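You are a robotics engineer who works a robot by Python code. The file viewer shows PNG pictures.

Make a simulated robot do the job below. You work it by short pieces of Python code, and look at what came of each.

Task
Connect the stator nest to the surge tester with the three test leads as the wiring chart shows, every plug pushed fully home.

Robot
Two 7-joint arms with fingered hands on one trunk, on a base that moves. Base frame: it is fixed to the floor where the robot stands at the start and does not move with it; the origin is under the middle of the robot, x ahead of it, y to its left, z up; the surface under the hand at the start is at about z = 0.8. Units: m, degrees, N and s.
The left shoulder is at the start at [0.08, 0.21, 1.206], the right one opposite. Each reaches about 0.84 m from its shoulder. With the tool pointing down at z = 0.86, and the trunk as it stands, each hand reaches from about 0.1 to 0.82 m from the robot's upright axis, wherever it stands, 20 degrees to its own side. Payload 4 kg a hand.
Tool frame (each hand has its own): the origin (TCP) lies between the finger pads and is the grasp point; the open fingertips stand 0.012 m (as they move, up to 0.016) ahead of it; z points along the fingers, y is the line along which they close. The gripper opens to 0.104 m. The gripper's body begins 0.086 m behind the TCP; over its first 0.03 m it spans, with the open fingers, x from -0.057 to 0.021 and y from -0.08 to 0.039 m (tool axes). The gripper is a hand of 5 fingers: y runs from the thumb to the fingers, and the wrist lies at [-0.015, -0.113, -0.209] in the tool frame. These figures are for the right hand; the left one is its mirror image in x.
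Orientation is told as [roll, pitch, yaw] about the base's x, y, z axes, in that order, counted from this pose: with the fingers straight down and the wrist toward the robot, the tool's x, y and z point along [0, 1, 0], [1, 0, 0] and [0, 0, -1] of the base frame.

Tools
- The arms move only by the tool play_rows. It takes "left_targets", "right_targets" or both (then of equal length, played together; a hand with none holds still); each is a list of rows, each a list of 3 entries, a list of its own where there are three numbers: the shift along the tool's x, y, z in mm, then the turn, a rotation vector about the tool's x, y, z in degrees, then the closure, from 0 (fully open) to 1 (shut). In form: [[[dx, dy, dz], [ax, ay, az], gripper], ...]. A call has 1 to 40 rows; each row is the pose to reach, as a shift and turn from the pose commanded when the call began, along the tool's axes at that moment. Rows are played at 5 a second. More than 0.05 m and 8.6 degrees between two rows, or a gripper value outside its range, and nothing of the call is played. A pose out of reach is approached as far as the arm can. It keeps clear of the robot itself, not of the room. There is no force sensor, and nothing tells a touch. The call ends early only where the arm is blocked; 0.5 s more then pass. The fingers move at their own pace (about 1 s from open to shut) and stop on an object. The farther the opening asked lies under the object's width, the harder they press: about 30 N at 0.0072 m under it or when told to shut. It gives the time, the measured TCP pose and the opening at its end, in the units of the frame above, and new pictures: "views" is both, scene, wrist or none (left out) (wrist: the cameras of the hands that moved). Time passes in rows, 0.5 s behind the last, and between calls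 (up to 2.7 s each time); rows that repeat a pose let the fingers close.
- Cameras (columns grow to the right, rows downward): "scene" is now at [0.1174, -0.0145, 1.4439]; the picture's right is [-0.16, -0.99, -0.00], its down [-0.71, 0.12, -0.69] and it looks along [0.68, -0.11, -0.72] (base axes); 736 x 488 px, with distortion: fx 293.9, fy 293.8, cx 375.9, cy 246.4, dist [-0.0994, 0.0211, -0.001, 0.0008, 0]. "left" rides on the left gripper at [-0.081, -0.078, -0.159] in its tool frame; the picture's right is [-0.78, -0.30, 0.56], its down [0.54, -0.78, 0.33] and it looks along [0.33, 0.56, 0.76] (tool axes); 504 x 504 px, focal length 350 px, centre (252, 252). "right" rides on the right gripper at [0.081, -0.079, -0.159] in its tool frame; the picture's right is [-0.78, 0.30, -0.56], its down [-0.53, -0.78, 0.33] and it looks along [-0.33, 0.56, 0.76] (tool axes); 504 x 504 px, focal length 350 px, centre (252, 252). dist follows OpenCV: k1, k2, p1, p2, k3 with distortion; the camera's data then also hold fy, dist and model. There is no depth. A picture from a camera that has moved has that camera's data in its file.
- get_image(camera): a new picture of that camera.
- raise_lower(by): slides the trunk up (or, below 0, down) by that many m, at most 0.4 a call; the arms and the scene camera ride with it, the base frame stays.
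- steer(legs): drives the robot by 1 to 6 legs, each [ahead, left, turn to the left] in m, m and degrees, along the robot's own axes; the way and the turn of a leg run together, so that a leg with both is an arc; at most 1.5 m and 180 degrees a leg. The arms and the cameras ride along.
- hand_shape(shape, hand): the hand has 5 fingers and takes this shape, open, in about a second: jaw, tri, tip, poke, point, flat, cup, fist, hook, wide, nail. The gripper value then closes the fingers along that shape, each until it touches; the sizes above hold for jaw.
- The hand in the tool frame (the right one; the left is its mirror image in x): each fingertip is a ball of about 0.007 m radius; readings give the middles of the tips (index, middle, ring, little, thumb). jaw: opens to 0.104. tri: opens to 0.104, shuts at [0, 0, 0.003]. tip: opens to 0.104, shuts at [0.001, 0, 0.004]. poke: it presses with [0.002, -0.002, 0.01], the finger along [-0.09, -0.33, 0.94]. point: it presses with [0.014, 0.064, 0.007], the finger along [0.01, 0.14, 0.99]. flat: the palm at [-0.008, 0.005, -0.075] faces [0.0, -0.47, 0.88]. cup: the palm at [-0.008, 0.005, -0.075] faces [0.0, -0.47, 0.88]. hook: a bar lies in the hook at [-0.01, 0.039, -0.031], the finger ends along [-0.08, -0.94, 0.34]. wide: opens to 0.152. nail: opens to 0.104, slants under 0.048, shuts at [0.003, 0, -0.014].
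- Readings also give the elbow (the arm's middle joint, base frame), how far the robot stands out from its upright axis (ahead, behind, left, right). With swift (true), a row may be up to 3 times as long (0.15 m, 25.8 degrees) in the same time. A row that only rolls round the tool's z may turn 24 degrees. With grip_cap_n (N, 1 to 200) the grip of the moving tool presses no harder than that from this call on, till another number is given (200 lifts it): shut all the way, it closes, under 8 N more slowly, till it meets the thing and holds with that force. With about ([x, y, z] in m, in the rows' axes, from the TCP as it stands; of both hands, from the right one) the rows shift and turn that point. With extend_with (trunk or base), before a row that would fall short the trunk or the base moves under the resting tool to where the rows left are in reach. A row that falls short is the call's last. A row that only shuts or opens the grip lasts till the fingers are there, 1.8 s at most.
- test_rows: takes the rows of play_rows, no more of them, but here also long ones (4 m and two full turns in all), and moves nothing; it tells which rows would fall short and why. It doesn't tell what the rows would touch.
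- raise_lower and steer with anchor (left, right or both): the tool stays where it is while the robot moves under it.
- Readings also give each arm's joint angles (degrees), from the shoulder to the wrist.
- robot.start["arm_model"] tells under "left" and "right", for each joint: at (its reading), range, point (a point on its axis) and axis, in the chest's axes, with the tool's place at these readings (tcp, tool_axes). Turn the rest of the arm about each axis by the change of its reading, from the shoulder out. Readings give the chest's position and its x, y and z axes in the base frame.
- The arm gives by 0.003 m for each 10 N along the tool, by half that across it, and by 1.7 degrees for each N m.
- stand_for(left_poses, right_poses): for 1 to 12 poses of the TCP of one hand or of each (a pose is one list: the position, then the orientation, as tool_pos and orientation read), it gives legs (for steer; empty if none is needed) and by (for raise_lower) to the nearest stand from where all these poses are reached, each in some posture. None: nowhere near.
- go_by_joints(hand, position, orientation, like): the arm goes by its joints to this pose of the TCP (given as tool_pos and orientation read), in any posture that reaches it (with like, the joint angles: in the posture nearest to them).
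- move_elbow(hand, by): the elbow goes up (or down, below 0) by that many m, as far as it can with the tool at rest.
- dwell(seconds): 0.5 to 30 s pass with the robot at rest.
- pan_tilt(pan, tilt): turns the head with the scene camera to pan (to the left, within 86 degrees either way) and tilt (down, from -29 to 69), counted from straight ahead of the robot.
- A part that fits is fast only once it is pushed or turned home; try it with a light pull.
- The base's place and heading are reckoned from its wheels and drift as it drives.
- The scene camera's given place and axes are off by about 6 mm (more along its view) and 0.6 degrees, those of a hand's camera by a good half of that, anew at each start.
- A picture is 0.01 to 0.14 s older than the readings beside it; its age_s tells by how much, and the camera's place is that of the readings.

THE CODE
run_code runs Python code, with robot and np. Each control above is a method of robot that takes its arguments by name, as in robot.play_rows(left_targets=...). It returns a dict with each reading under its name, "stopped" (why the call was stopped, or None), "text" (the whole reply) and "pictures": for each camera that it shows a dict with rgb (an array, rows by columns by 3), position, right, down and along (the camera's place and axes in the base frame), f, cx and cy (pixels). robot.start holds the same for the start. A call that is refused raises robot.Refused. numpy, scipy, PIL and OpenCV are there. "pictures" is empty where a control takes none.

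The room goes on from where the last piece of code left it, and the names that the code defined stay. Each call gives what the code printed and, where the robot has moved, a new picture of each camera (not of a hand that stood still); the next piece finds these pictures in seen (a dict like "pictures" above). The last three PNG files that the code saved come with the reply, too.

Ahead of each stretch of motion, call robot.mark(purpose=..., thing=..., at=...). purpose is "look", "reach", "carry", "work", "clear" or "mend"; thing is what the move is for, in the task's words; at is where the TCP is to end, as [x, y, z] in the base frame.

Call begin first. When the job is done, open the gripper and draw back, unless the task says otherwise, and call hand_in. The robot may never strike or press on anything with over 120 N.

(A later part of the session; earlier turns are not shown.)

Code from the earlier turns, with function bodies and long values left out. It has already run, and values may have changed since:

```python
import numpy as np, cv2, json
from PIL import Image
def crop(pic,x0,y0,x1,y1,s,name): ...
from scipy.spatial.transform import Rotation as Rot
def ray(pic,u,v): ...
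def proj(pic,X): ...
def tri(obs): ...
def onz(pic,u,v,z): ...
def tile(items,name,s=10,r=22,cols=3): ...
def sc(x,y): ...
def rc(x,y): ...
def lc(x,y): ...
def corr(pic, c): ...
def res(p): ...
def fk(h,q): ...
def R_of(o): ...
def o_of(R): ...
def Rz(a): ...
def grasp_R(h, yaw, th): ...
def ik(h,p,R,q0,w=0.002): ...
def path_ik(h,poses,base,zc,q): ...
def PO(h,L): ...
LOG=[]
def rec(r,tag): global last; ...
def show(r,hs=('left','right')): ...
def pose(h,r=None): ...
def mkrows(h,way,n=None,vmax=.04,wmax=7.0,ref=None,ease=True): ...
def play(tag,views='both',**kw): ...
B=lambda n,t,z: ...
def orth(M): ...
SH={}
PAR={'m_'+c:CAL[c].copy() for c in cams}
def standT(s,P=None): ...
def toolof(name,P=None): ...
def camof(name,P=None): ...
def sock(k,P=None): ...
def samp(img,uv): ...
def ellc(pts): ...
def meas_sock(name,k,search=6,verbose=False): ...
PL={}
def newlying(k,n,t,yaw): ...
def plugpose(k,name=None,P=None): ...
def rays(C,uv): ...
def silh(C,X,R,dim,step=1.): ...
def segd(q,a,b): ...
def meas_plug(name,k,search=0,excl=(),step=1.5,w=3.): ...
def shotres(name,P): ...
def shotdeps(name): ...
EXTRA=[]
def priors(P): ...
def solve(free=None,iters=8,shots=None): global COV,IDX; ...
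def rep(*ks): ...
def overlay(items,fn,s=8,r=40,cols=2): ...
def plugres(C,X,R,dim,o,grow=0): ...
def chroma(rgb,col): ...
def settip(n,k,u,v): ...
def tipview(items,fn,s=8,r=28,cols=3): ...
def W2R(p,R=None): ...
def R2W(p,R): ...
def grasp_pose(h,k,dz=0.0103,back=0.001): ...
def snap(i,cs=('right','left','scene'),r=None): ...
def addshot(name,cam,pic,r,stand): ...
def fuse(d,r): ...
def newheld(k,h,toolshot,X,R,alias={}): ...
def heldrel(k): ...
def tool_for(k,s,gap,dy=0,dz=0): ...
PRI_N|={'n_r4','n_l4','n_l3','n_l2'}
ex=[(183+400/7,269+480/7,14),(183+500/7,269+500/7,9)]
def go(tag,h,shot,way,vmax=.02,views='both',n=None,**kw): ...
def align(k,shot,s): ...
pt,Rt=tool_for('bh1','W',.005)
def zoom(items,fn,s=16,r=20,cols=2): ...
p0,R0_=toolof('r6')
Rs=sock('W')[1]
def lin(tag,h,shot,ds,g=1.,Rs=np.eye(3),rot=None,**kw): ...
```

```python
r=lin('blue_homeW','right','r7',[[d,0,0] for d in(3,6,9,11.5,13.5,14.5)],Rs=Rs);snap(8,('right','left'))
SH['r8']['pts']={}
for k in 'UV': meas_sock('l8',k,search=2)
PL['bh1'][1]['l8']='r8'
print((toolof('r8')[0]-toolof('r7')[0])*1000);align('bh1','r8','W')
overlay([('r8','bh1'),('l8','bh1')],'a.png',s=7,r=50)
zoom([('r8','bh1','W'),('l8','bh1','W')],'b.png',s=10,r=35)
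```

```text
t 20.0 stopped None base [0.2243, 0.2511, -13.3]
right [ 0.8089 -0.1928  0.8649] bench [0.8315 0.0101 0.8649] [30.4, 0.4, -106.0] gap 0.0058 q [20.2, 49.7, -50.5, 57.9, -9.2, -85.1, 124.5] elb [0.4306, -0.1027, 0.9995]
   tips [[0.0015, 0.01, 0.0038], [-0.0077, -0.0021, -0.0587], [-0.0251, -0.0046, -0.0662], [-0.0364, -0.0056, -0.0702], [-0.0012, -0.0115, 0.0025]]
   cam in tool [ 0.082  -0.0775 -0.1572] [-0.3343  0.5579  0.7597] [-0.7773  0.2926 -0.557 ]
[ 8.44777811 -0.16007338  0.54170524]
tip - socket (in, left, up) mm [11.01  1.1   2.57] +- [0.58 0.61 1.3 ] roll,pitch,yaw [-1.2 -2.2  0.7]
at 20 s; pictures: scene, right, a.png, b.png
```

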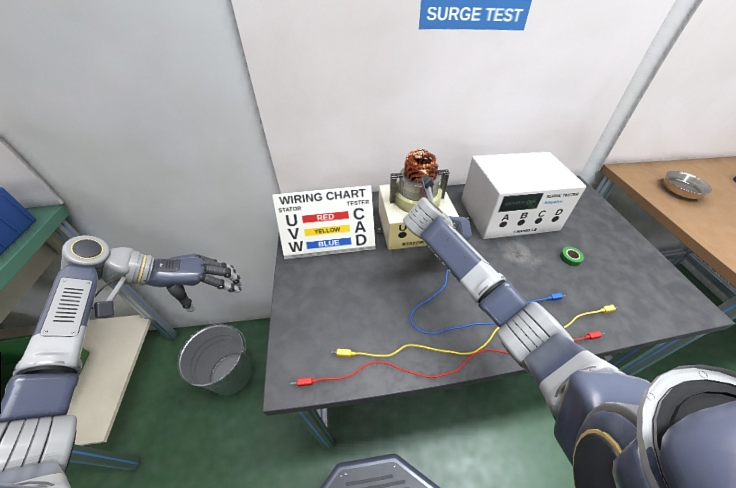

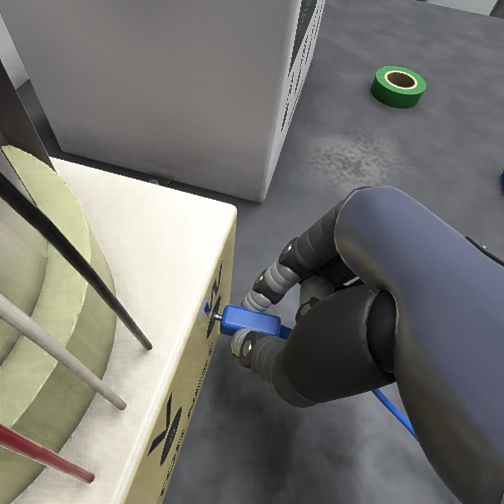

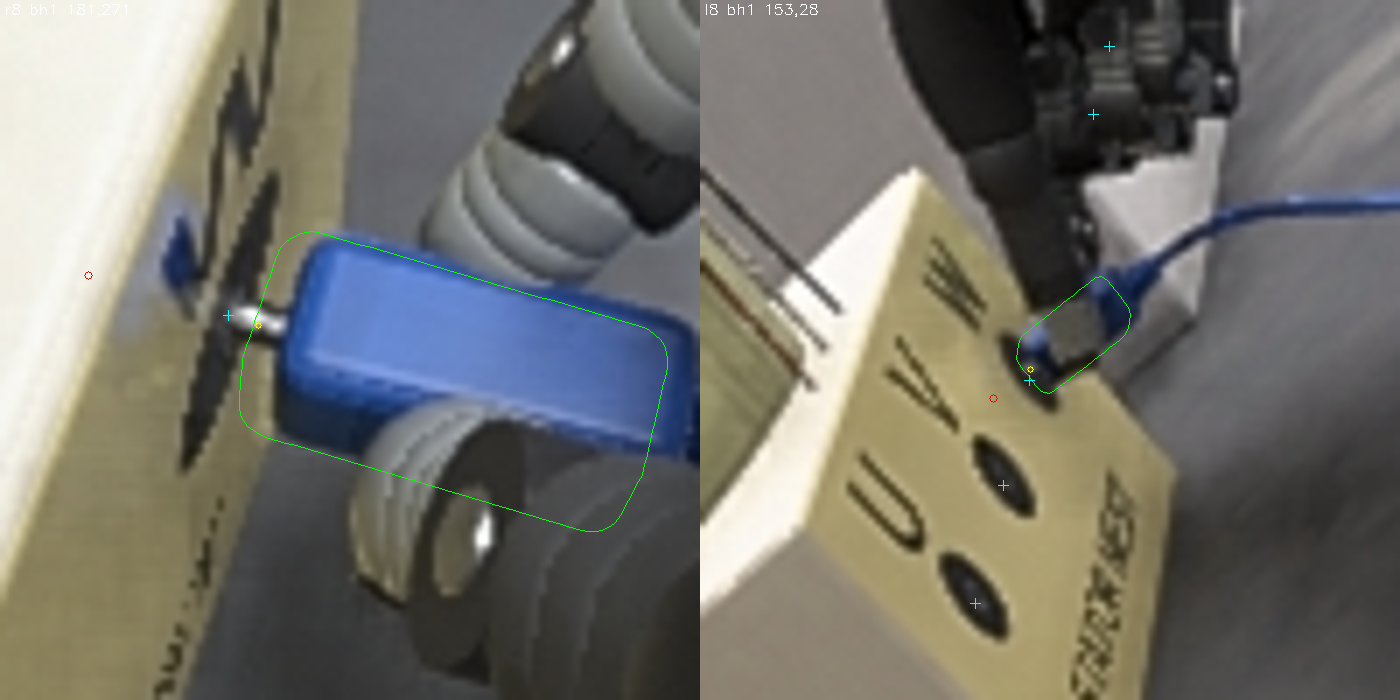

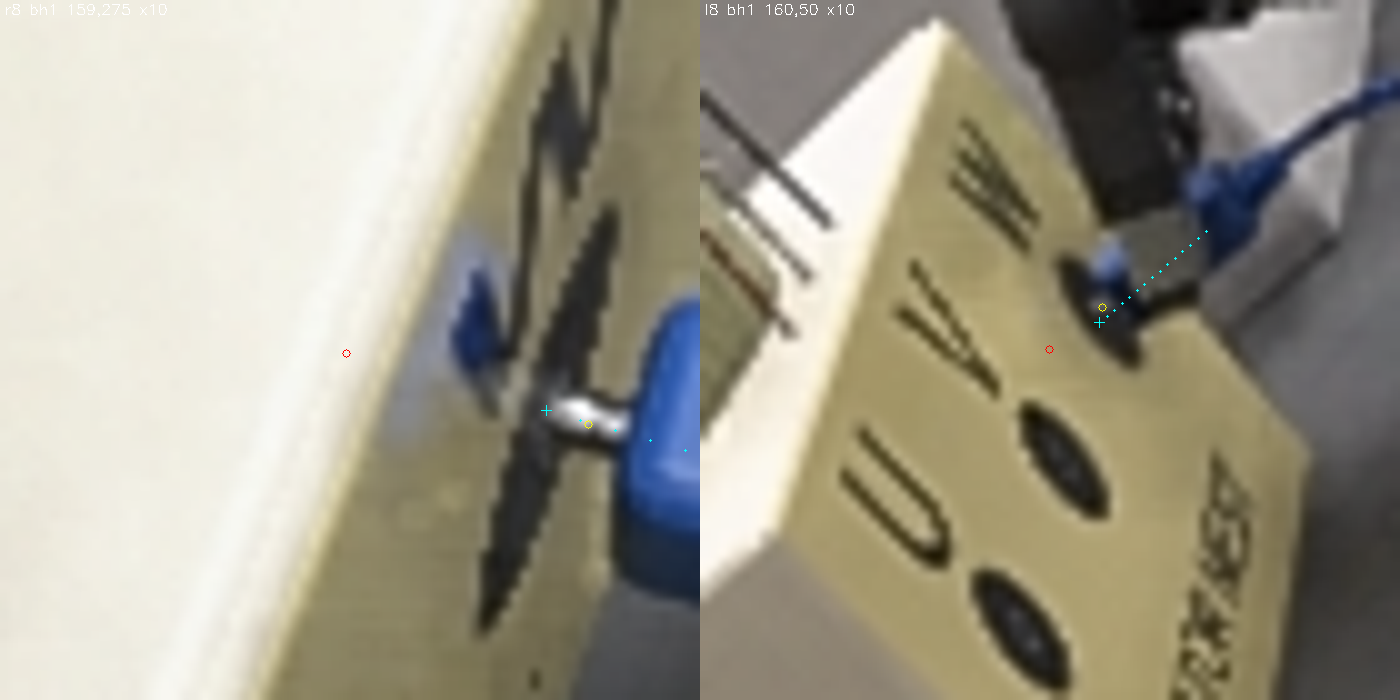

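```python
# pin was on the socket axis in shot 7: use that as a calibration
PRI_N|={'n_r7','n_r8'}
def pin_on_axis(k,shot,s,sig=.0004):
    def f(P):
        X,R=plugpose(k,shot,P);Xs,Rs=sock(s,P);x=Rs.T@(X-Xs);a=Rs.T@R[:,0];return (x-a*x[0]/a[0])[1:]/sig
    return f
EXTRA.append(pin_on_axis('bh1','r7','W'))
EXTRA.append(lambda P:(P['p_bh1'][3:5]-P['p_bh0'][3:5])/np.radians(1))
meas_plug('r7','bh1',excl=ex)
for k in 'V': meas_sock('r8',k,verbose=True)
PL['bh1'][1].pop('l8')
newheld('bh2','right','r8',*plugpose('bh1','r8'),{'l8':'r8'})
ex2=[(181+440/7,271+480/7,14),(181+540/7,271+500/7,9),(181+620/7,271+500/7,9)]
meas_plug('r8','bh2',search=6,excl=ex2)
EXTRA.append(pin_on_axis('bh2','r8','W'));EXTRA.append(lambda P:np.r_[P['p_bh2'][3]/.03,P['p_bh2'][4]/.1])
solve();meas_plug('r8','bh2',excl=ex2);print(solve());rep('p_bh0','p_bh1','p_bh2')
print((toolof('r8')[0]-toolof('r7')[0])*1000);align('bh1','r6','W');align('bh1','r7','W');align('bh2','r8','W')
overlay([('r8','bh2'),('l8','bh2')],'a.png',s=7,r=50)
zoom([('l7','bh1','W'),('l8','bh2','W')],'b.png',s=12,r=30)
for tag,r in LOG[-3:]: print(tag,r['chest position'],r['chest axes'])
```

```text
r8 V [171.51 435.69] off [0.27 1.91] grow -0.09 rms 0.16 48
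226.43750340683258
p_bh0 [  0.5   0.2   4.7   2.8 -14.8  -0.7] +- [ 0.7  0.6  1.3 14.3 11.5  6.3]
p_bh1 [  0.7  -1.2   5.3   6.6 -21.3  32.9] +- [ 0.8  0.6  1.3 19.9 17.5  9.5]
p_bh2 [-1.6  0.2  4.6  5.9  1.8 51. ] +- [ 0.8  0.7  1.5 29.  44.4 21.5]
[ 8.83594053 -0.8180961   0.35597065]
tip - socket (in, left, up) mm [-5.98  0.82  1.25] +- [0.19 0.24 0.55] roll,pitch,yaw [ 1.  -0.8 -0.2]
tip - socket (in, left, up) mm [2.72 0.33 0.06] +- [0.19 0.21 0.37] roll,pitch,yaw [ 1.1 -0.7 -0.2]
tip - socket (in, left, up) mm [9.09 0.16 0.46] +- [0.26 0.38 0.57] roll,pitch,yaw [-1.  -2.   3.6]
blue_nearW [0.2299, 0.2544, 1.2054] [[0.9729, -0.231, -0.0031], [0.231, 0.973, -0.0006], [0.0031, -0.0002, 1.0]]
blue_startW [0.2294, 0.2545, 1.2054] [[0.9729, -0.2311, -0.0026], [0.2311, 0.9729, -0.0005], [0.0026, -0.0001, 1.0]]
blue_homeW [0.2275, 0.255, 1.2049] [[0.9729, -0.2313, 0.0001], [0.2313, 0.9729, -0.0009], [0.0001, 0.0009, 1.0]]
at 20 s; pictures: a.png, b.png
```

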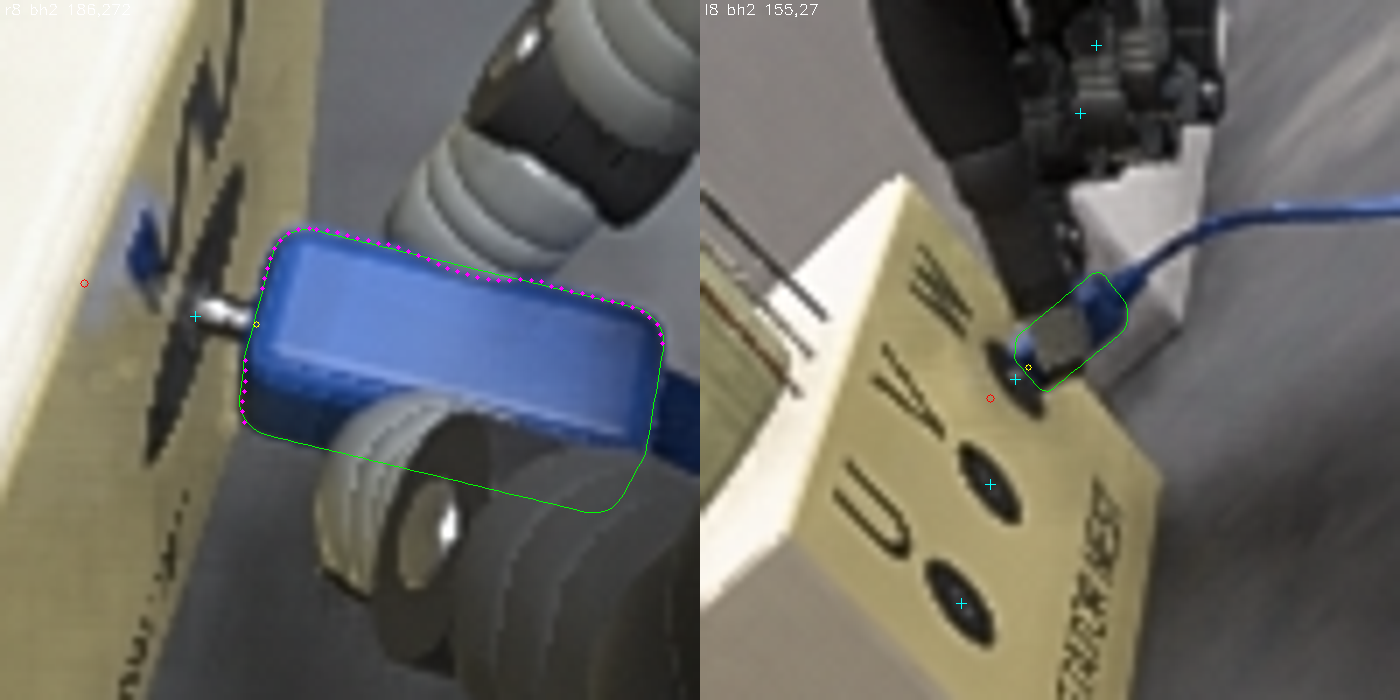

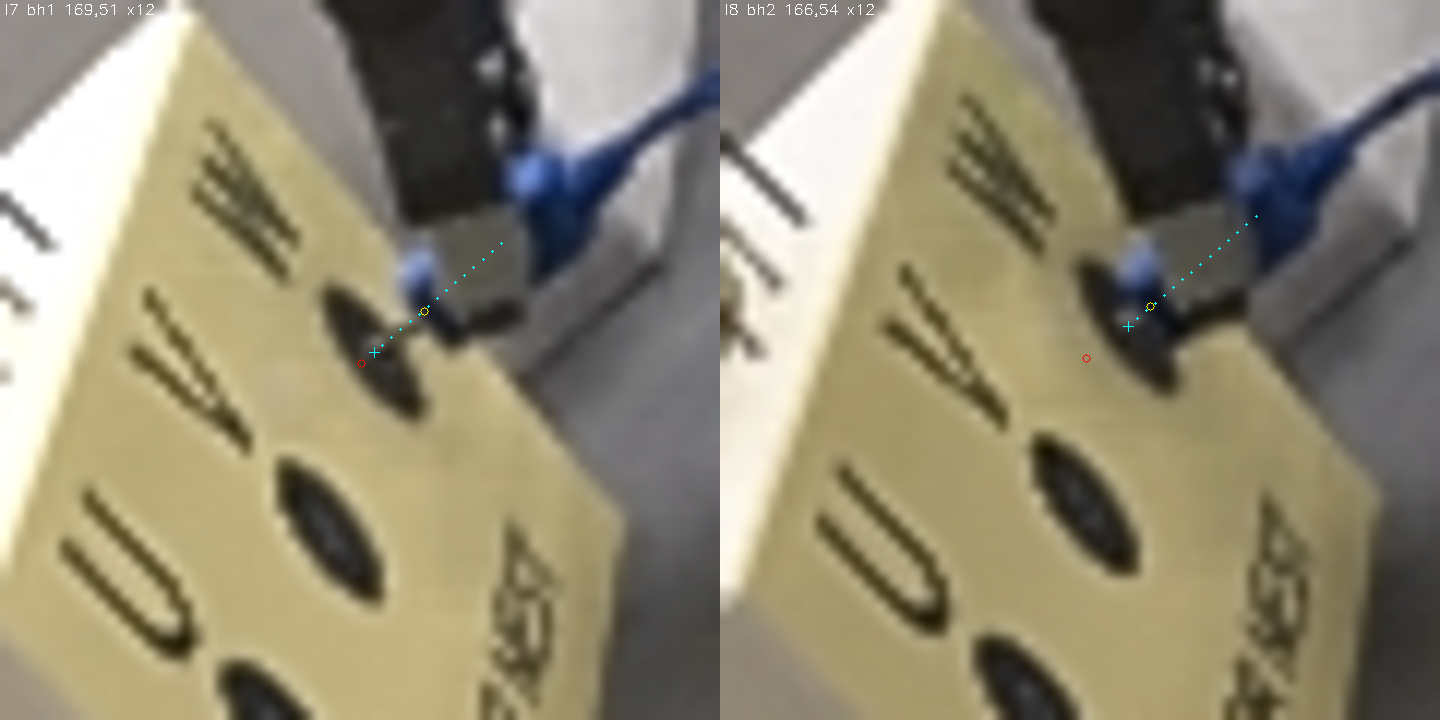

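```python
def about_rows(shot,piv,steps,Rs,g=1.):
    """steps: (in,left,up mm, yaw deg, pitch deg) about pivot, in socket axes"""
    p0,Rr=toolof(shot);rows=[]
    for a,b,c,yw,pt in steps:
        M=Rs@Rot.from_euler('zy',[yw,pt],degrees=True).as_matrix()@Rs.T
        p=piv+M@(p0-piv)+Rs@[a,b,c]/1000
        rows.append([(Rr.T@(p-p0)*1000).round(2).tolist(),np.degrees(Rot.from_matrix(Rr.T@M@Rr).as_rotvec()).round(3).tolist(),g])
    return rows
Xs,Rs=sock('W')
r=play('blue_homeW2',right=about_rows('r8',Xs,[(.5,0,-.2,-2,0),(1.5,0,-.4,-3.5,0),(3,0,-.5,-3.5,0),(4.5,0,-.6,-3.5,0)],Rs));snap(9,('right','left'))
for k in 'UV': meas_sock('l9',k,search=2)
PL['bh2'][1]['l9']='r9'
print((toolof('r9')[0]-toolof('r8')[0])*1000,r['chest position'])
overlay([('r9','bh2'),('l9','bh2')],'a.png',s=7,r=50)
```

```text
t 21.2 stopped None base [0.2245, 0.2511, -13.3]
right [ 0.8134 -0.1939  0.8646] bench [0.8361 0.0101 0.8646] [30.3, 0.0, -109.7] gap 0.007 q [17.6, 52.1, -51.0, 53.5, -8.2, -86.7, 128.4] elb [0.4464, -0.097, 1.0104]
   tips [[0.0007, 0.0114, 0.0043], [-0.0077, -0.0021, -0.0587], [-0.0251, -0.0046, -0.0662], [-0.0364, -0.0056, -0.0702], [-0.0043, -0.0104, 0.0009]]
   cam in tool [ 0.0805 -0.0786 -0.159 ] [-0.3335  0.5553  0.7618] [-0.7763  0.2967 -0.5561]
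[3.34356245 1.23515599 0.31790253] [0.2269, 0.2556, 1.206]
at 21 s; pictures: scene, right, a.png
```

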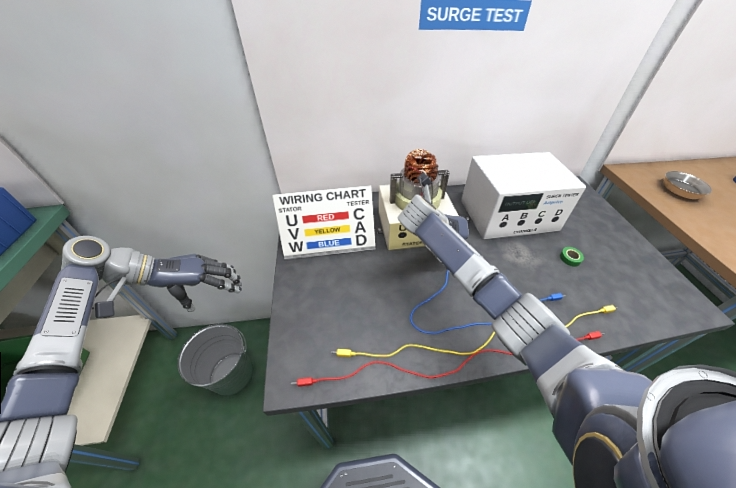

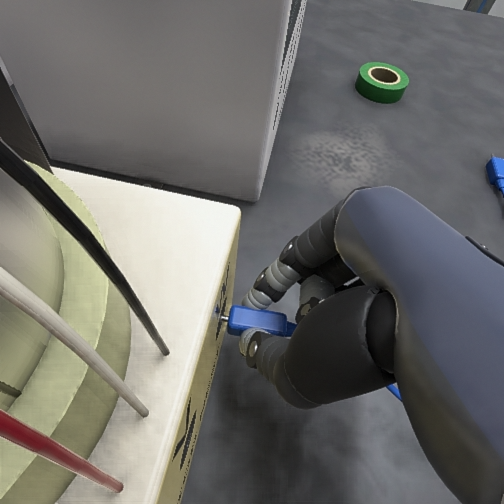

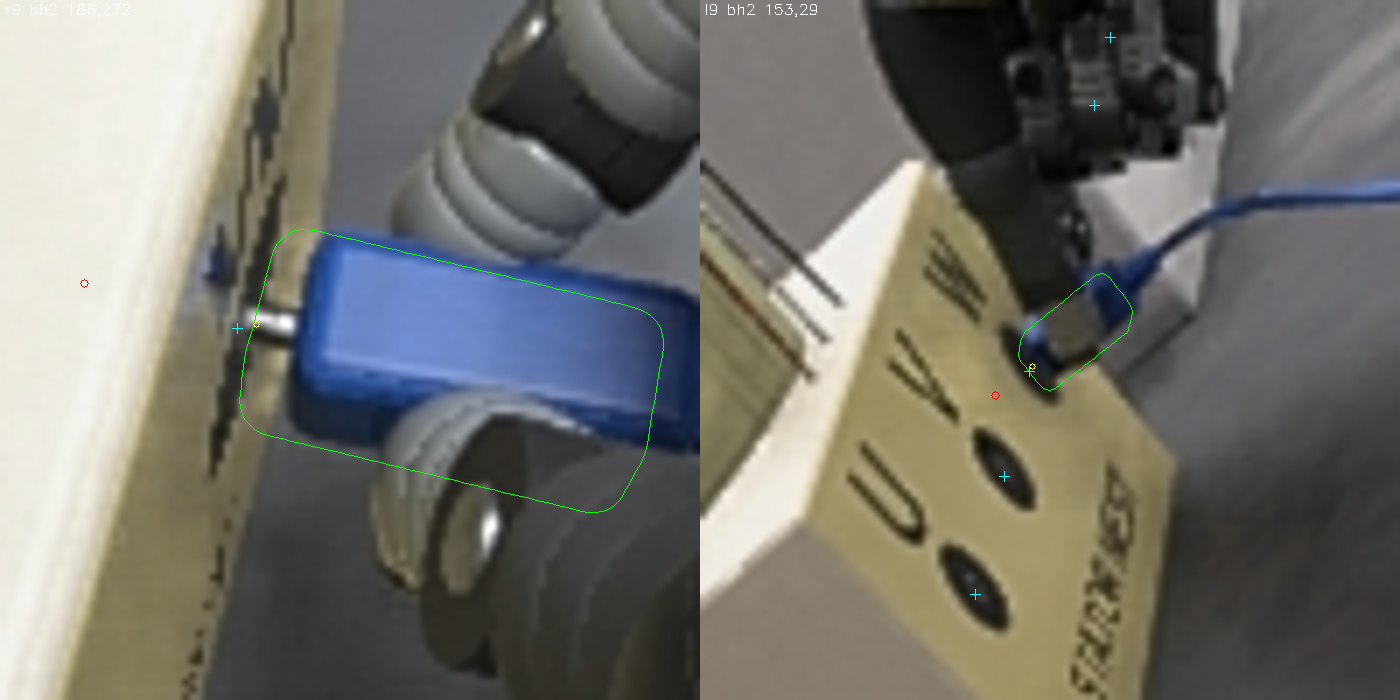

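```python
PL['bh2'][1].pop('l9');PRI_N|={'n_r9'}
newheld('bh3','right','r9',*plugpose('bh2','r9'),{'l9':'r9'})
ex3=[(186+450/7,272+470/7,14),(186+560/7,272+490/7,9),(186+640/7,272+490/7,9),(186+720/7,272+490/7,9)]
meas_sock('r9','V',verbose=True)
meas_plug('r9','bh3',search=9,excl=ex3)
EXTRA.append(pin_on_axis('bh3','r9','W'));EXTRA.append(lambda P:np.r_[P['p_bh3'][3]/.05,P['p_bh3'][4]/.1])
solve();meas_plug('r9','bh3',excl=ex3);print(solve());rep('p_bh2','p_bh3')
print((toolof('r9')[0]-toolof('r8')[0])*1000);align('bh2','r8','W');align('bh3','r9','W')
overlay([('r9','bh3'),('l9','bh3')],'a.png',s=7,r=50)
zoom([('l8','bh2','W'),('l9','bh3','W')],'b.png',s=12,r=30)
tile([(SH['r9']['pic'],228,318),(SH['r8']['pic'],222,317)],'c.png',s=20,r=18,cols=2)
```

```text
r9 V [188.64 439.43] off [ 2.03 -0.41] grow -0.32 rms 0.13 48
240.85835645776618
p_bh2 [-1.5  0.1  4.5  5.4  1.1 50.8] +- [ 0.8  0.7  1.5 29.  44.1 21.4]
p_bh3 [-4.2  1.8  3.  17.  -7.  74.5] +- [ 0.9  0.7  1.5 48.2 49.6 24.1]
[4.15823835 1.5573763  0.03102182]
tip - socket (in, left, up) mm [9.1  0.18 0.46] +- [0.26 0.38 0.57] roll,pitch,yaw [-1.  -2.1  3.6]
tip - socket (in, left, up) mm [9.91 0.57 0.5 ] +- [0.28 0.41 0.63] roll,pitch,yaw [-0.5 -2.2  4.3]
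at 21 s; pictures: a.png, b.png, c.png
```

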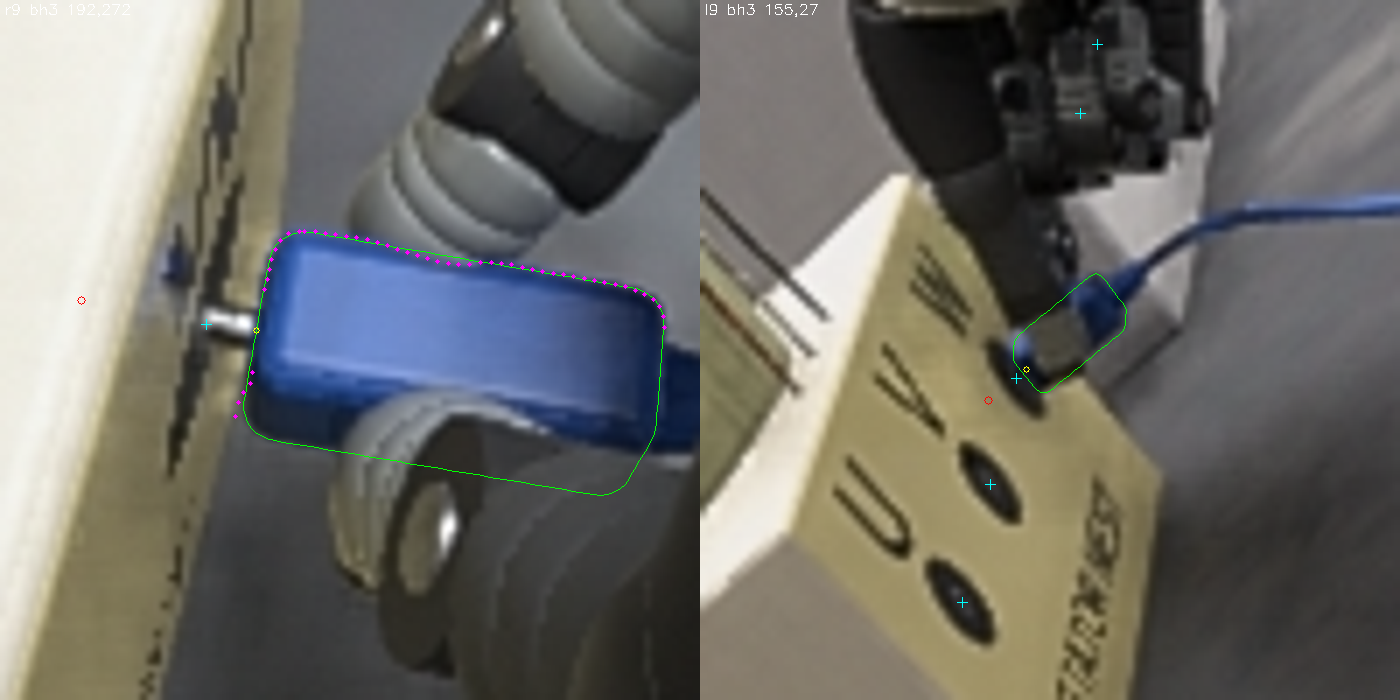

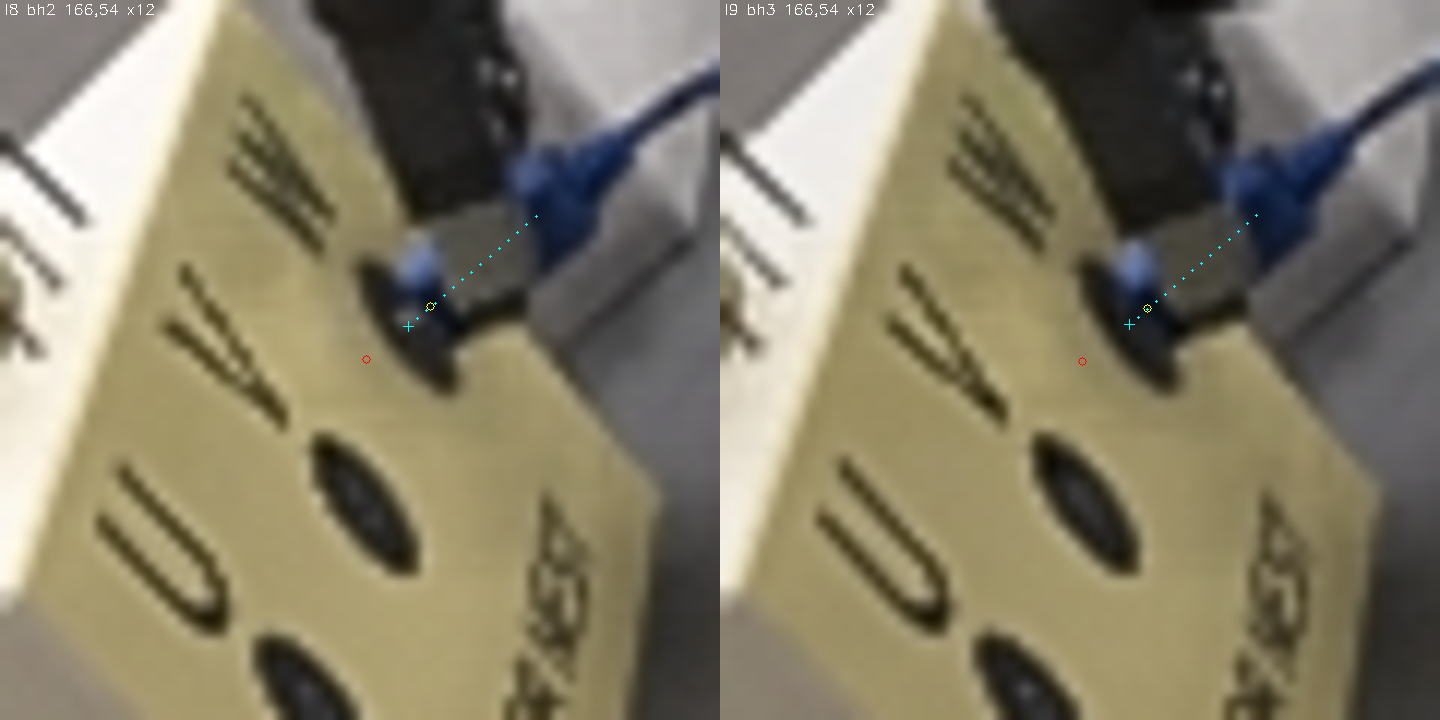

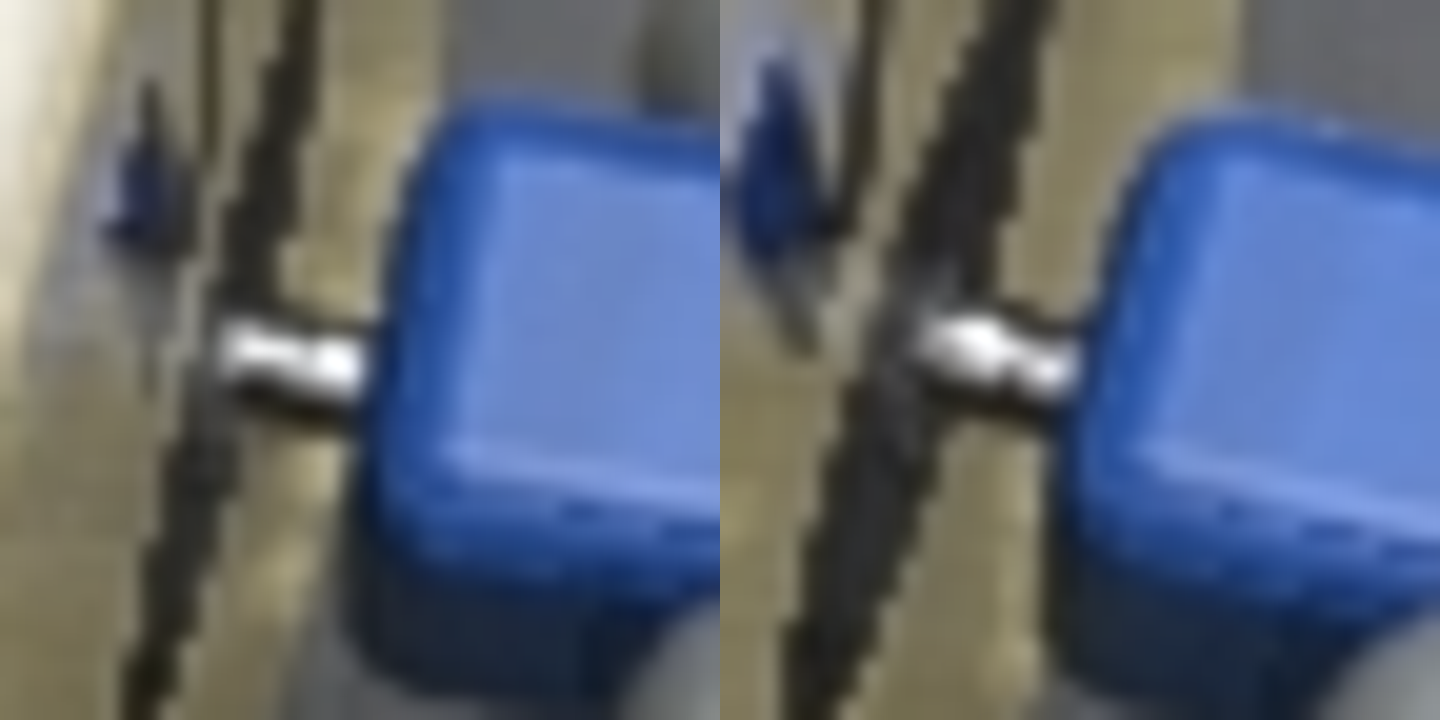

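```python
r=lin('blue_homeW3','right','r9',[[.3,1,0],[.6,2,0],[1,3,0],[1.5,3.5,0]],Rs=Rs);snap(10,('right','left'))
for k in 'UV': meas_sock('l10',k,search=2)
PL['bh3'][1]['l10']='r10'
print((toolof('r10')[0]-toolof('r9')[0])*1000,r['chest position'])
overlay([('r10','bh3'),('l10','bh3')],'a.png',s=7,r=50)
```

```text
t 22.2 stopped None base [0.2245, 0.251, -13.3]
right [ 0.816  -0.1936  0.8651] bench [0.8386 0.011  0.8651] [30.4, -0.1, -109.9] gap 0.007 q [17.1, 52.4, -50.9, 52.8, -8.3, -86.7, 128.7] elb [0.4484, -0.099, 1.0149]
   tips [[0.0005, 0.0118, 0.0052], [-0.0077, -0.0021, -0.0587], [-0.0251, -0.0046, -0.0662], [-0.0364, -0.0056, -0.0702], [-0.0056, -0.0086, 0.0001]]
   cam in tool [ 0.081  -0.0778 -0.1588] [-0.3341  0.5556  0.7614] [-0.776   0.2964 -0.5568]
[1.98479404 0.20589606 0.80050365] [0.2267, 0.2551, 1.2061]
at 22 s; pictures: scene, a.png
```

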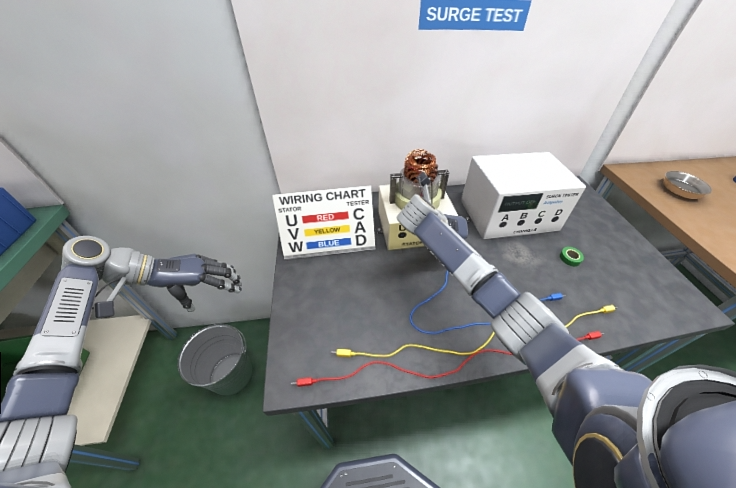

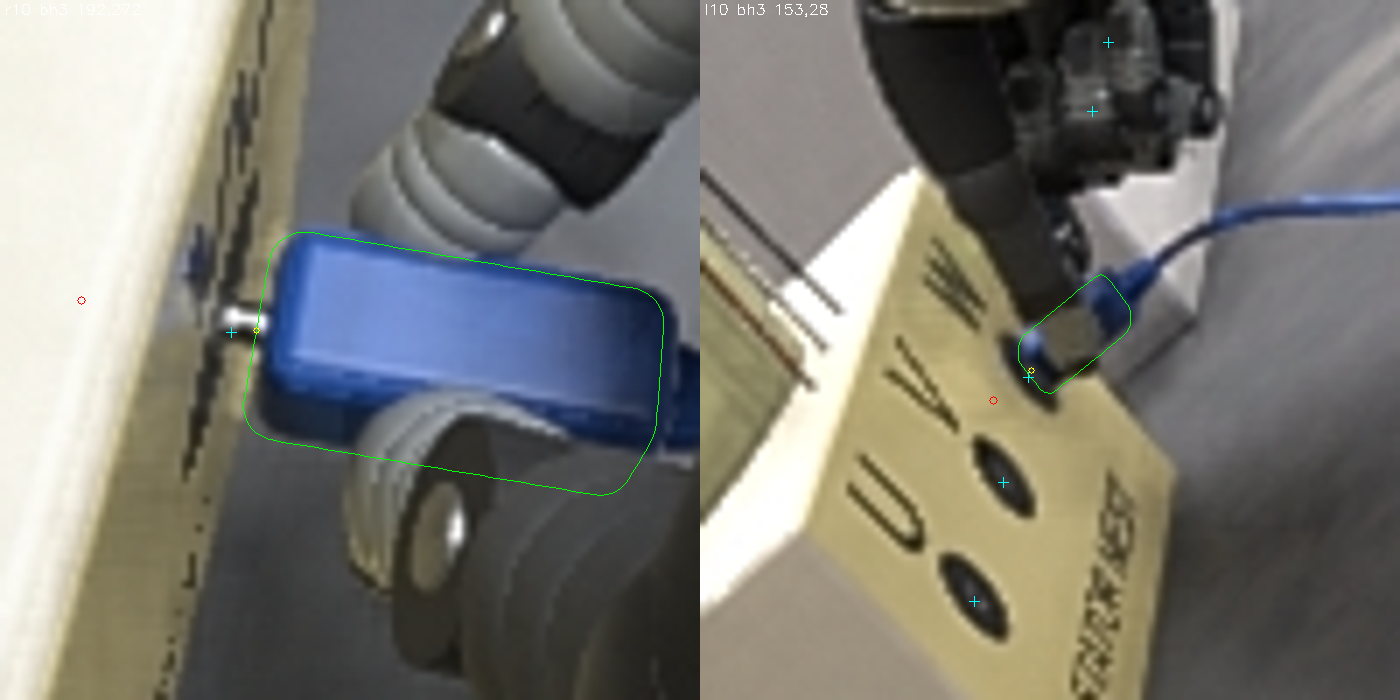

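```python
PL['bh3'][1].pop('l10');PRI_N|={'n_r10'}
newheld('bh4','right','r10',*plugpose('bh3','r10'),{'l10':'r10'})
meas_sock('r10','V',verbose=True)
meas_plug('r10','bh4',search=4,excl=ex3)
EXTRA.append(pin_on_axis('bh4','r10','W'));EXTRA.append(lambda P:np.r_[P['p_bh4'][3]/.05,P['p_bh4'][4]/.1])
# tie neighbouring shots with tracked corners on the static things
def track(names,mask,tag,zguess):
    G=[cv2.cvtColor(SH[n]['pic']['rgb'].astype(np.uint8),cv2.COLOR_RGB2GRAY) for n in names]
    p=cv2.goodFeaturesToTrack(G[0],14,.05,12,mask=mask,blockSize=5);tr=[p];ok=np.ones(len(p),bool)
    for a,b in zip(G[:-1],G[1:]):
        q,st,er=cv2.calcOpticalFlowPyrLK(a,b,tr[-1],None,winSize=(13,13),maxLevel=3);bk,_,_=cv2.calcOpticalFlowPyrLK(b,a,q,None,winSize=(13,13),maxLevel=3)
        ok&=(st[:,0]==1)&(np.linalg.norm(bk-tr[-1],axis=2)[:,0]<.3);tr.append(q)
    return np.array(tr)[:,ok,0]+.5
solve();meas_plug('r10','bh4',excl=ex3);print(solve());rep('p_bh3','p_bh4')
print((toolof('r10')[0]-toolof('r9')[0])*1000);align('bh3','r9','W');align('bh4','r10','W')
overlay([('r10','bh4'),('l10','bh4')],'a.png',s=7,r=50)
Image.fromarray(np.hstack([SH['r9']['pic']['rgb'],SH['r10']['pic']['rgb']]).astype(np.uint8)).resize((1512,756)).save('b.png')
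```

```text
r10 V [192.24 438.5 ] off [-1.27 -1.85] grow -0.14 rms 0.12 48
252.21880832070494
p_bh3 [-4.3  1.9  3.  16.6 -7.9 74.7] +- [ 0.9  0.7  1.5 48.2 49.4 24. ]
p_bh4 [-5.3  2.6  3.1 15.2 -2.7  1.7] +- [ 0.9  0.7  1.5 48.1 48.4 25.1]
[1.27581996 0.76868768 0.49286221]
tip - socket (in, left, up) mm [9.92 0.58 0.5 ] +- [0.28 0.41 0.63] roll,pitch,yaw [-0.5 -2.3  4.3]
tip - socket (in, left, up) mm [10.33  0.68  0.51] +- [0.28 0.42 0.64] roll,pitch,yaw [ 0.2 -2.4  4.2]
at 22 s; pictures: a.png, b.png
```

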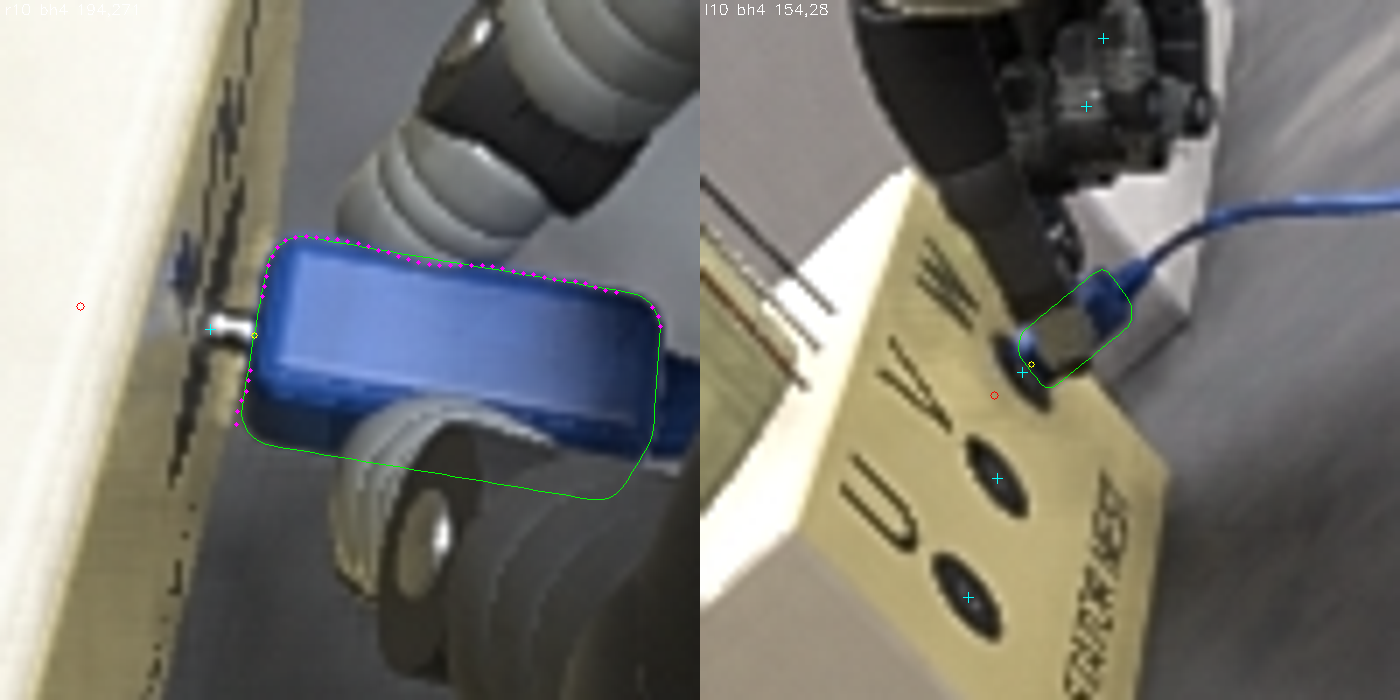

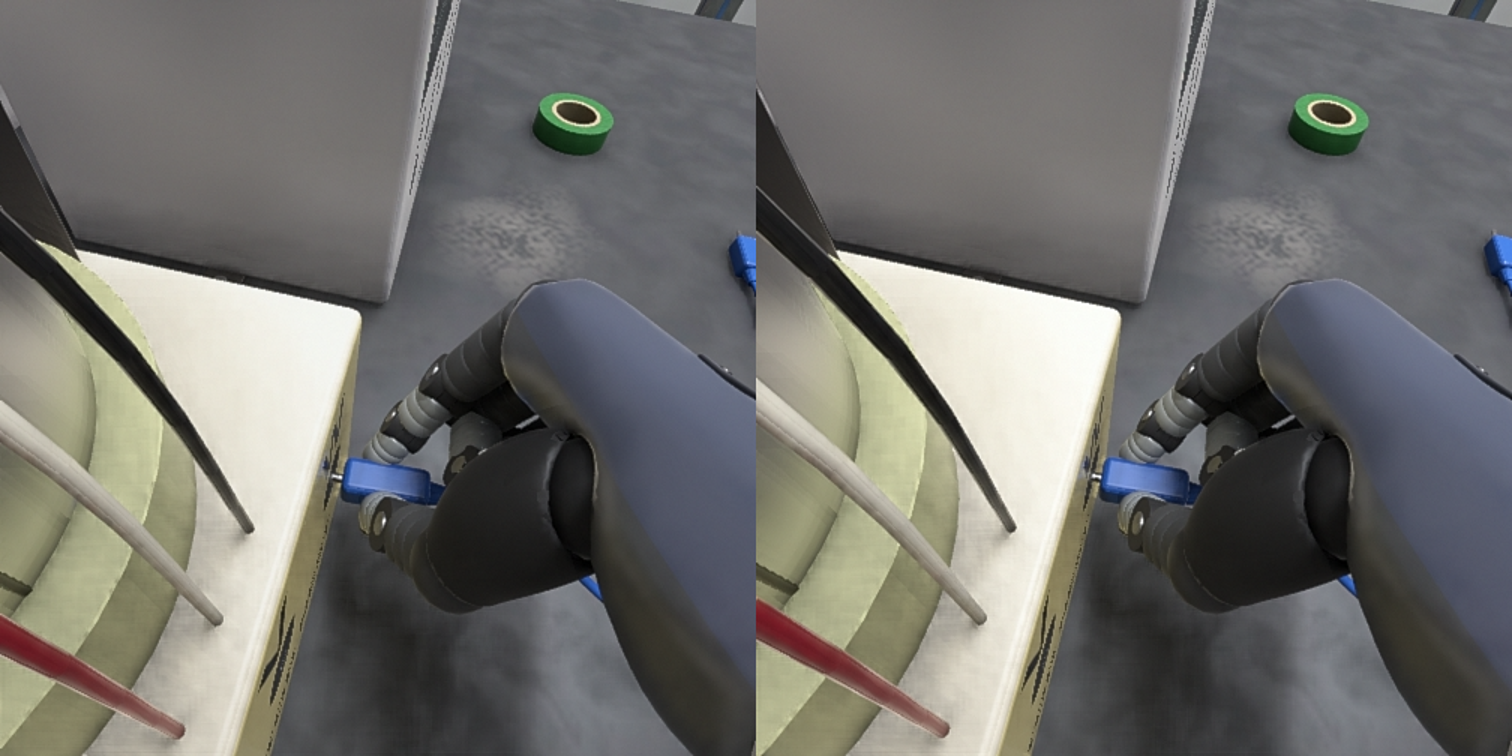

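```python
def compose(C,row):
    p,R=C;return p+R@np.array(row[0])/1000,R@Rot.from_rotvec(np.radians(row[1])).as_matrix()
CMD={}
C=toolof('r7')
C=compose(C,[toolof('r7')[1].T@Rs@[14.5,0,0],[0,0,0]])
C=compose(C,about_rows('r8',Xs,[(4.5,0,-.6,-3.5,0)],Rs)[-1])
C=compose(C,[toolof('r9')[1].T@Rs@[1.5,3.5,0],[0,0,0]])
A_=toolof('r10');print('C-A',(C[0]-A_[0])*1000,o_of(C[1]),o_of(A_[1]))
CMD['right']=C
def rows_to(h,poses):
    p0,Rr=CMD[h]
    return [[(Rr.T@(p-p0)*1000).round(2).tolist(),np.degrees(Rot.from_matrix(Rr.T@R).as_rotvec()).round(3).tolist(),float(g)] for p,R,g in poses]
def playc(tag,views='both',**kw):
    for h in('left','right'):
        if h in kw: new=compose(CMD[h],kw[h][-1]);CMD[h]=new
    return play(tag,views=views,**kw)
def pinch_pose(h,s,depth,th,behind=.019,dy=0,dz=0,yaw=0):
    """tool pose whose pinch point lies on the socket axis, 'behind' the plug's front face, pin 'depth' in"""
    Xs,Rs=sock(s);R=Rs@grasp_R(h,yaw,th)
    return Xs+Rs@[-(PAR['dim'][4]-depth)-behind,dy,dz]-R@[0,0,.0035],R
TP=72
poses=[(A_[0]+Rs@[-.001,0,0],C[1],1.),(A_[0]+Rs@[-.004,-.001,0],C[1],.77),(A_[0]+Rs@[-.006,-.001,0],C[1],.77)]
for th in np.linspace(31,TP,7)[1:]:
    poses.append((*pinch_pose('right','W',.0103,th,behind=.019,yaw=-3*(TP-th)/41),.77))
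rr=rows_to('right',poses);print(np.array([r[0] for r in rr]),np.array([r[1] for r in rr]))
t=robot.test_rows(right_targets=rr)['text'];print(t)
if 'every row' in t:
    robot.mark(purpose='work',thing='blue test lead, grip the plug from behind to press it home in W',at=W2R(poses[-1][0]).tolist())
    r=playc('blue_regrip',right=rr);snap(11,('right','left'))
    PL['bf0']=('free',);X,R=plugpose('bh4','r10');PAR['p_bf0']=np.r_[X,Rot.from_matrix(R).as_rotvec()]
    overlay([('r11','bf0'),('l11','bf0')],'a.png',s=7,r=50)
```

```text
C-A [ 6.16187741  3.23683186 -1.35986345] [ 30.91171607   0.44465408 -95.7190317 ] [ 3.04030703e+01 -9.44421626e-02 -9.62824806e+01]
[[ -5.12   3.92  -4.69]
 [ -7.6    5.2   -6.18]
 [ -9.31   5.39  -7.21]
 [-12.79   5.36  -7.15]
 [-13.2    5.4   -7.07]
 [-13.59   5.44  -6.95]
 [-13.97   5.49  -6.78]
 [-14.33   5.53  -6.56]
 [-14.66   5.58  -6.31]] [[ 0.     0.     0.   ]
 [ 0.     0.     0.   ]
 [ 0.     0.     0.   ]
 [ 1.285  6.909 -2.666]
 [ 1.751 13.737 -2.985]
 [ 2.263 20.565 -3.262]
 [ 2.818 27.391 -3.494]
 [ 3.415 34.214 -3.677]
 [ 4.051 41.036 -3.808]]
every row is in reach
right fingertips at the last pose, as now bent (base frame): [[0.808, -0.205, 0.861], [0.751, -0.177, 0.872], [0.739, -0.172, 0.858], [0.731, -0.169, 0.848], [0.807, -0.183, 0.856]]
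t 24.6 stopped None base [0.2245, 0.2511, -13.3]
right [ 0.8048 -0.1909  0.8605] bench [0.8271 0.0109 0.8605] [72.0, -0.2, -103.9] gap 0.0264 q [34.6, 30.0, -64.6, 66.2, -51.5, -60.0, 171.0] elb [0.3403, -0.0883, 0.9427]
   tips [[-0.0002, 0.0194, 0.0042], [-0.0091, -0.0044, -0.0469], [-0.0256, -0.0073, -0.0548], [-0.0359, -0.0074, -0.0618], [-0.0003, -0.0197, 0.0038]]
   cam in tool [ 0.0824 -0.0771 -0.158 ] [-0.3355  0.5555  0.7609] [-0.775   0.2963 -0.5581]
at 25 s; pictures: scene, right, a.png
```

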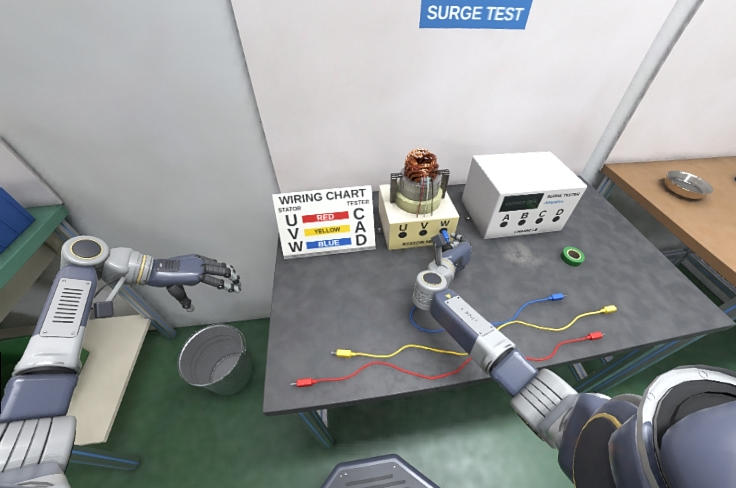

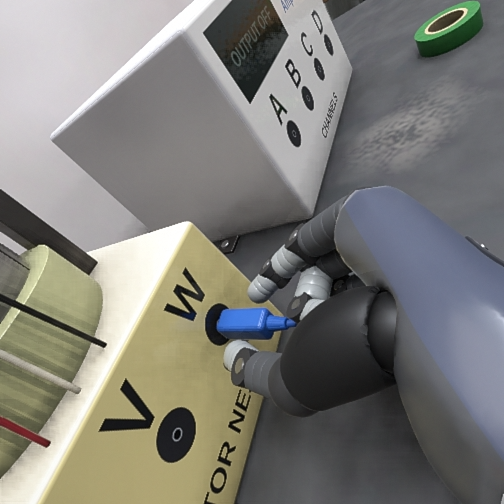

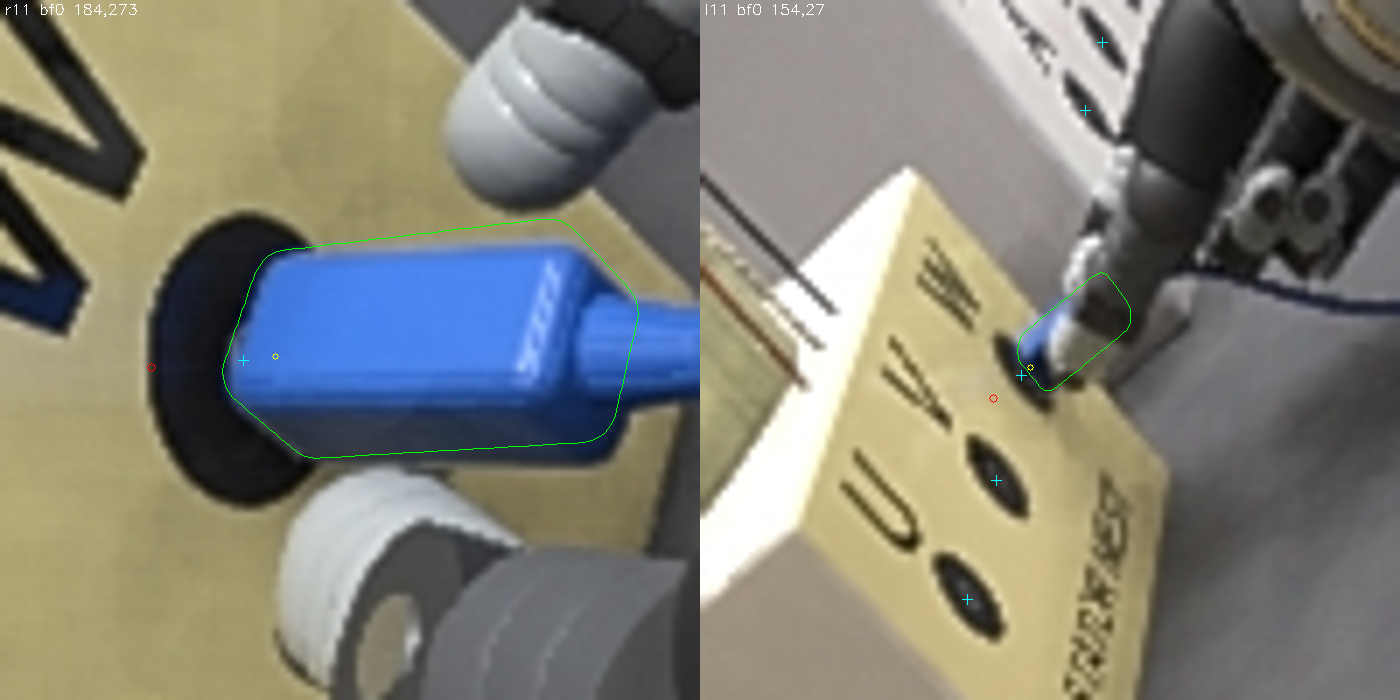

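```python
for k in 'VABCD': meas_sock('r11',k,verbose=True)
meas_sock('r11','W',verbose=True);del SH['r11']['socks']['W']
for k in 'UV': meas_sock('l11',k,search=2)
Xs,Rs=sock('W');PAR['p_bf0']=np.r_[Xs-Rs[:,0]*.0192,0,0,0]
solve();ex4=[(184+380/7,273+500/7,9)]
meas_plug('r11','bf0',search=2,excl=ex4)
EXTRA.append(pin_on_axis('bf0','r11','W',.0002));EXTRA.append(lambda P:np.r_[P['p_bf0'][3]/.05,P['p_bf0'][4]/.02]);PRI_N|={'n_r11'}
solve();meas_plug('r11','bf0',excl=ex4);print(solve());rep('m_right','nest','test','dim','zt','n_r11');align('bf0','r11','W')
p,R=toolof('r11');Xs,Rs=sock('W');print('pinch pt',Rs.T@(p+R@[0,0,.0035]-Xs)*1000,'cmd-act',(CMD['right'][0]-p)*1000)
overlay([('r11','bf0'),('l11','bf0')],'a.png',s=7,r=50)
crop(SH['l11']['pic'],150,0,330,130,7,'b.png')
```

```text
r11 V [177.21 434.28] off [1.62 0.26] grow 0.01 rms 0.08 48
r11 A [294.12 133.83] off [ 0.22 -0.31] grow -0.17 rms 0.07 48
r11 B [307.96  98.39] off [ 0.07 -0.18] grow -0.18 rms 0.07 48
r11 C [319.28  69.27] off [-0.12 -0.07] grow -0.23 rms 0.07 48
r11 D [328.75  44.97] off [-0.27  0.09] grow -0.17 rms 0.06 48
r11 W [220.4  324.28] off [ 1.64 -0.1 ] grow 0.11 rms 0.08 31
267.6516149744414
m_right [-3.7 -1.4  4.8  3.6  3.7 -0.2] +- [0.6 0.7 0.8 1.3 1.7 1.5]
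nest [852.3 124.7 859.5  -4.7  60. ] +- [0.9 1.  0.8 2.2 0.1]
test [ 850.9 -185.7  859.3   -4.5   60. ] +- [1.  1.  0.9 2.3 0.1]
dim [31.3 13.6 13.9  2.7 13.9] +- [0.2 0.2 0.2 0.2 0.1]
zt [801.1] +- [0.9]
n_r11 [ 0.4  0.1 -0.1  0.7  0.3 -1.9] +- [0.6 0.3 0.5 1.3 2.  1.4]
tip - socket (in, left, up) mm [ 9.84 -0.08  0.33] +- [0.42 0.21 0.24] roll,pitch,yaw [-1.1 -1.6 -0.1]
pinch pt [-22.40325113  -0.04019972   0.24596171] cmd-act [-0.22189484  0.0824309   0.35486794]
at 25 s; pictures: a.png, b.png
```

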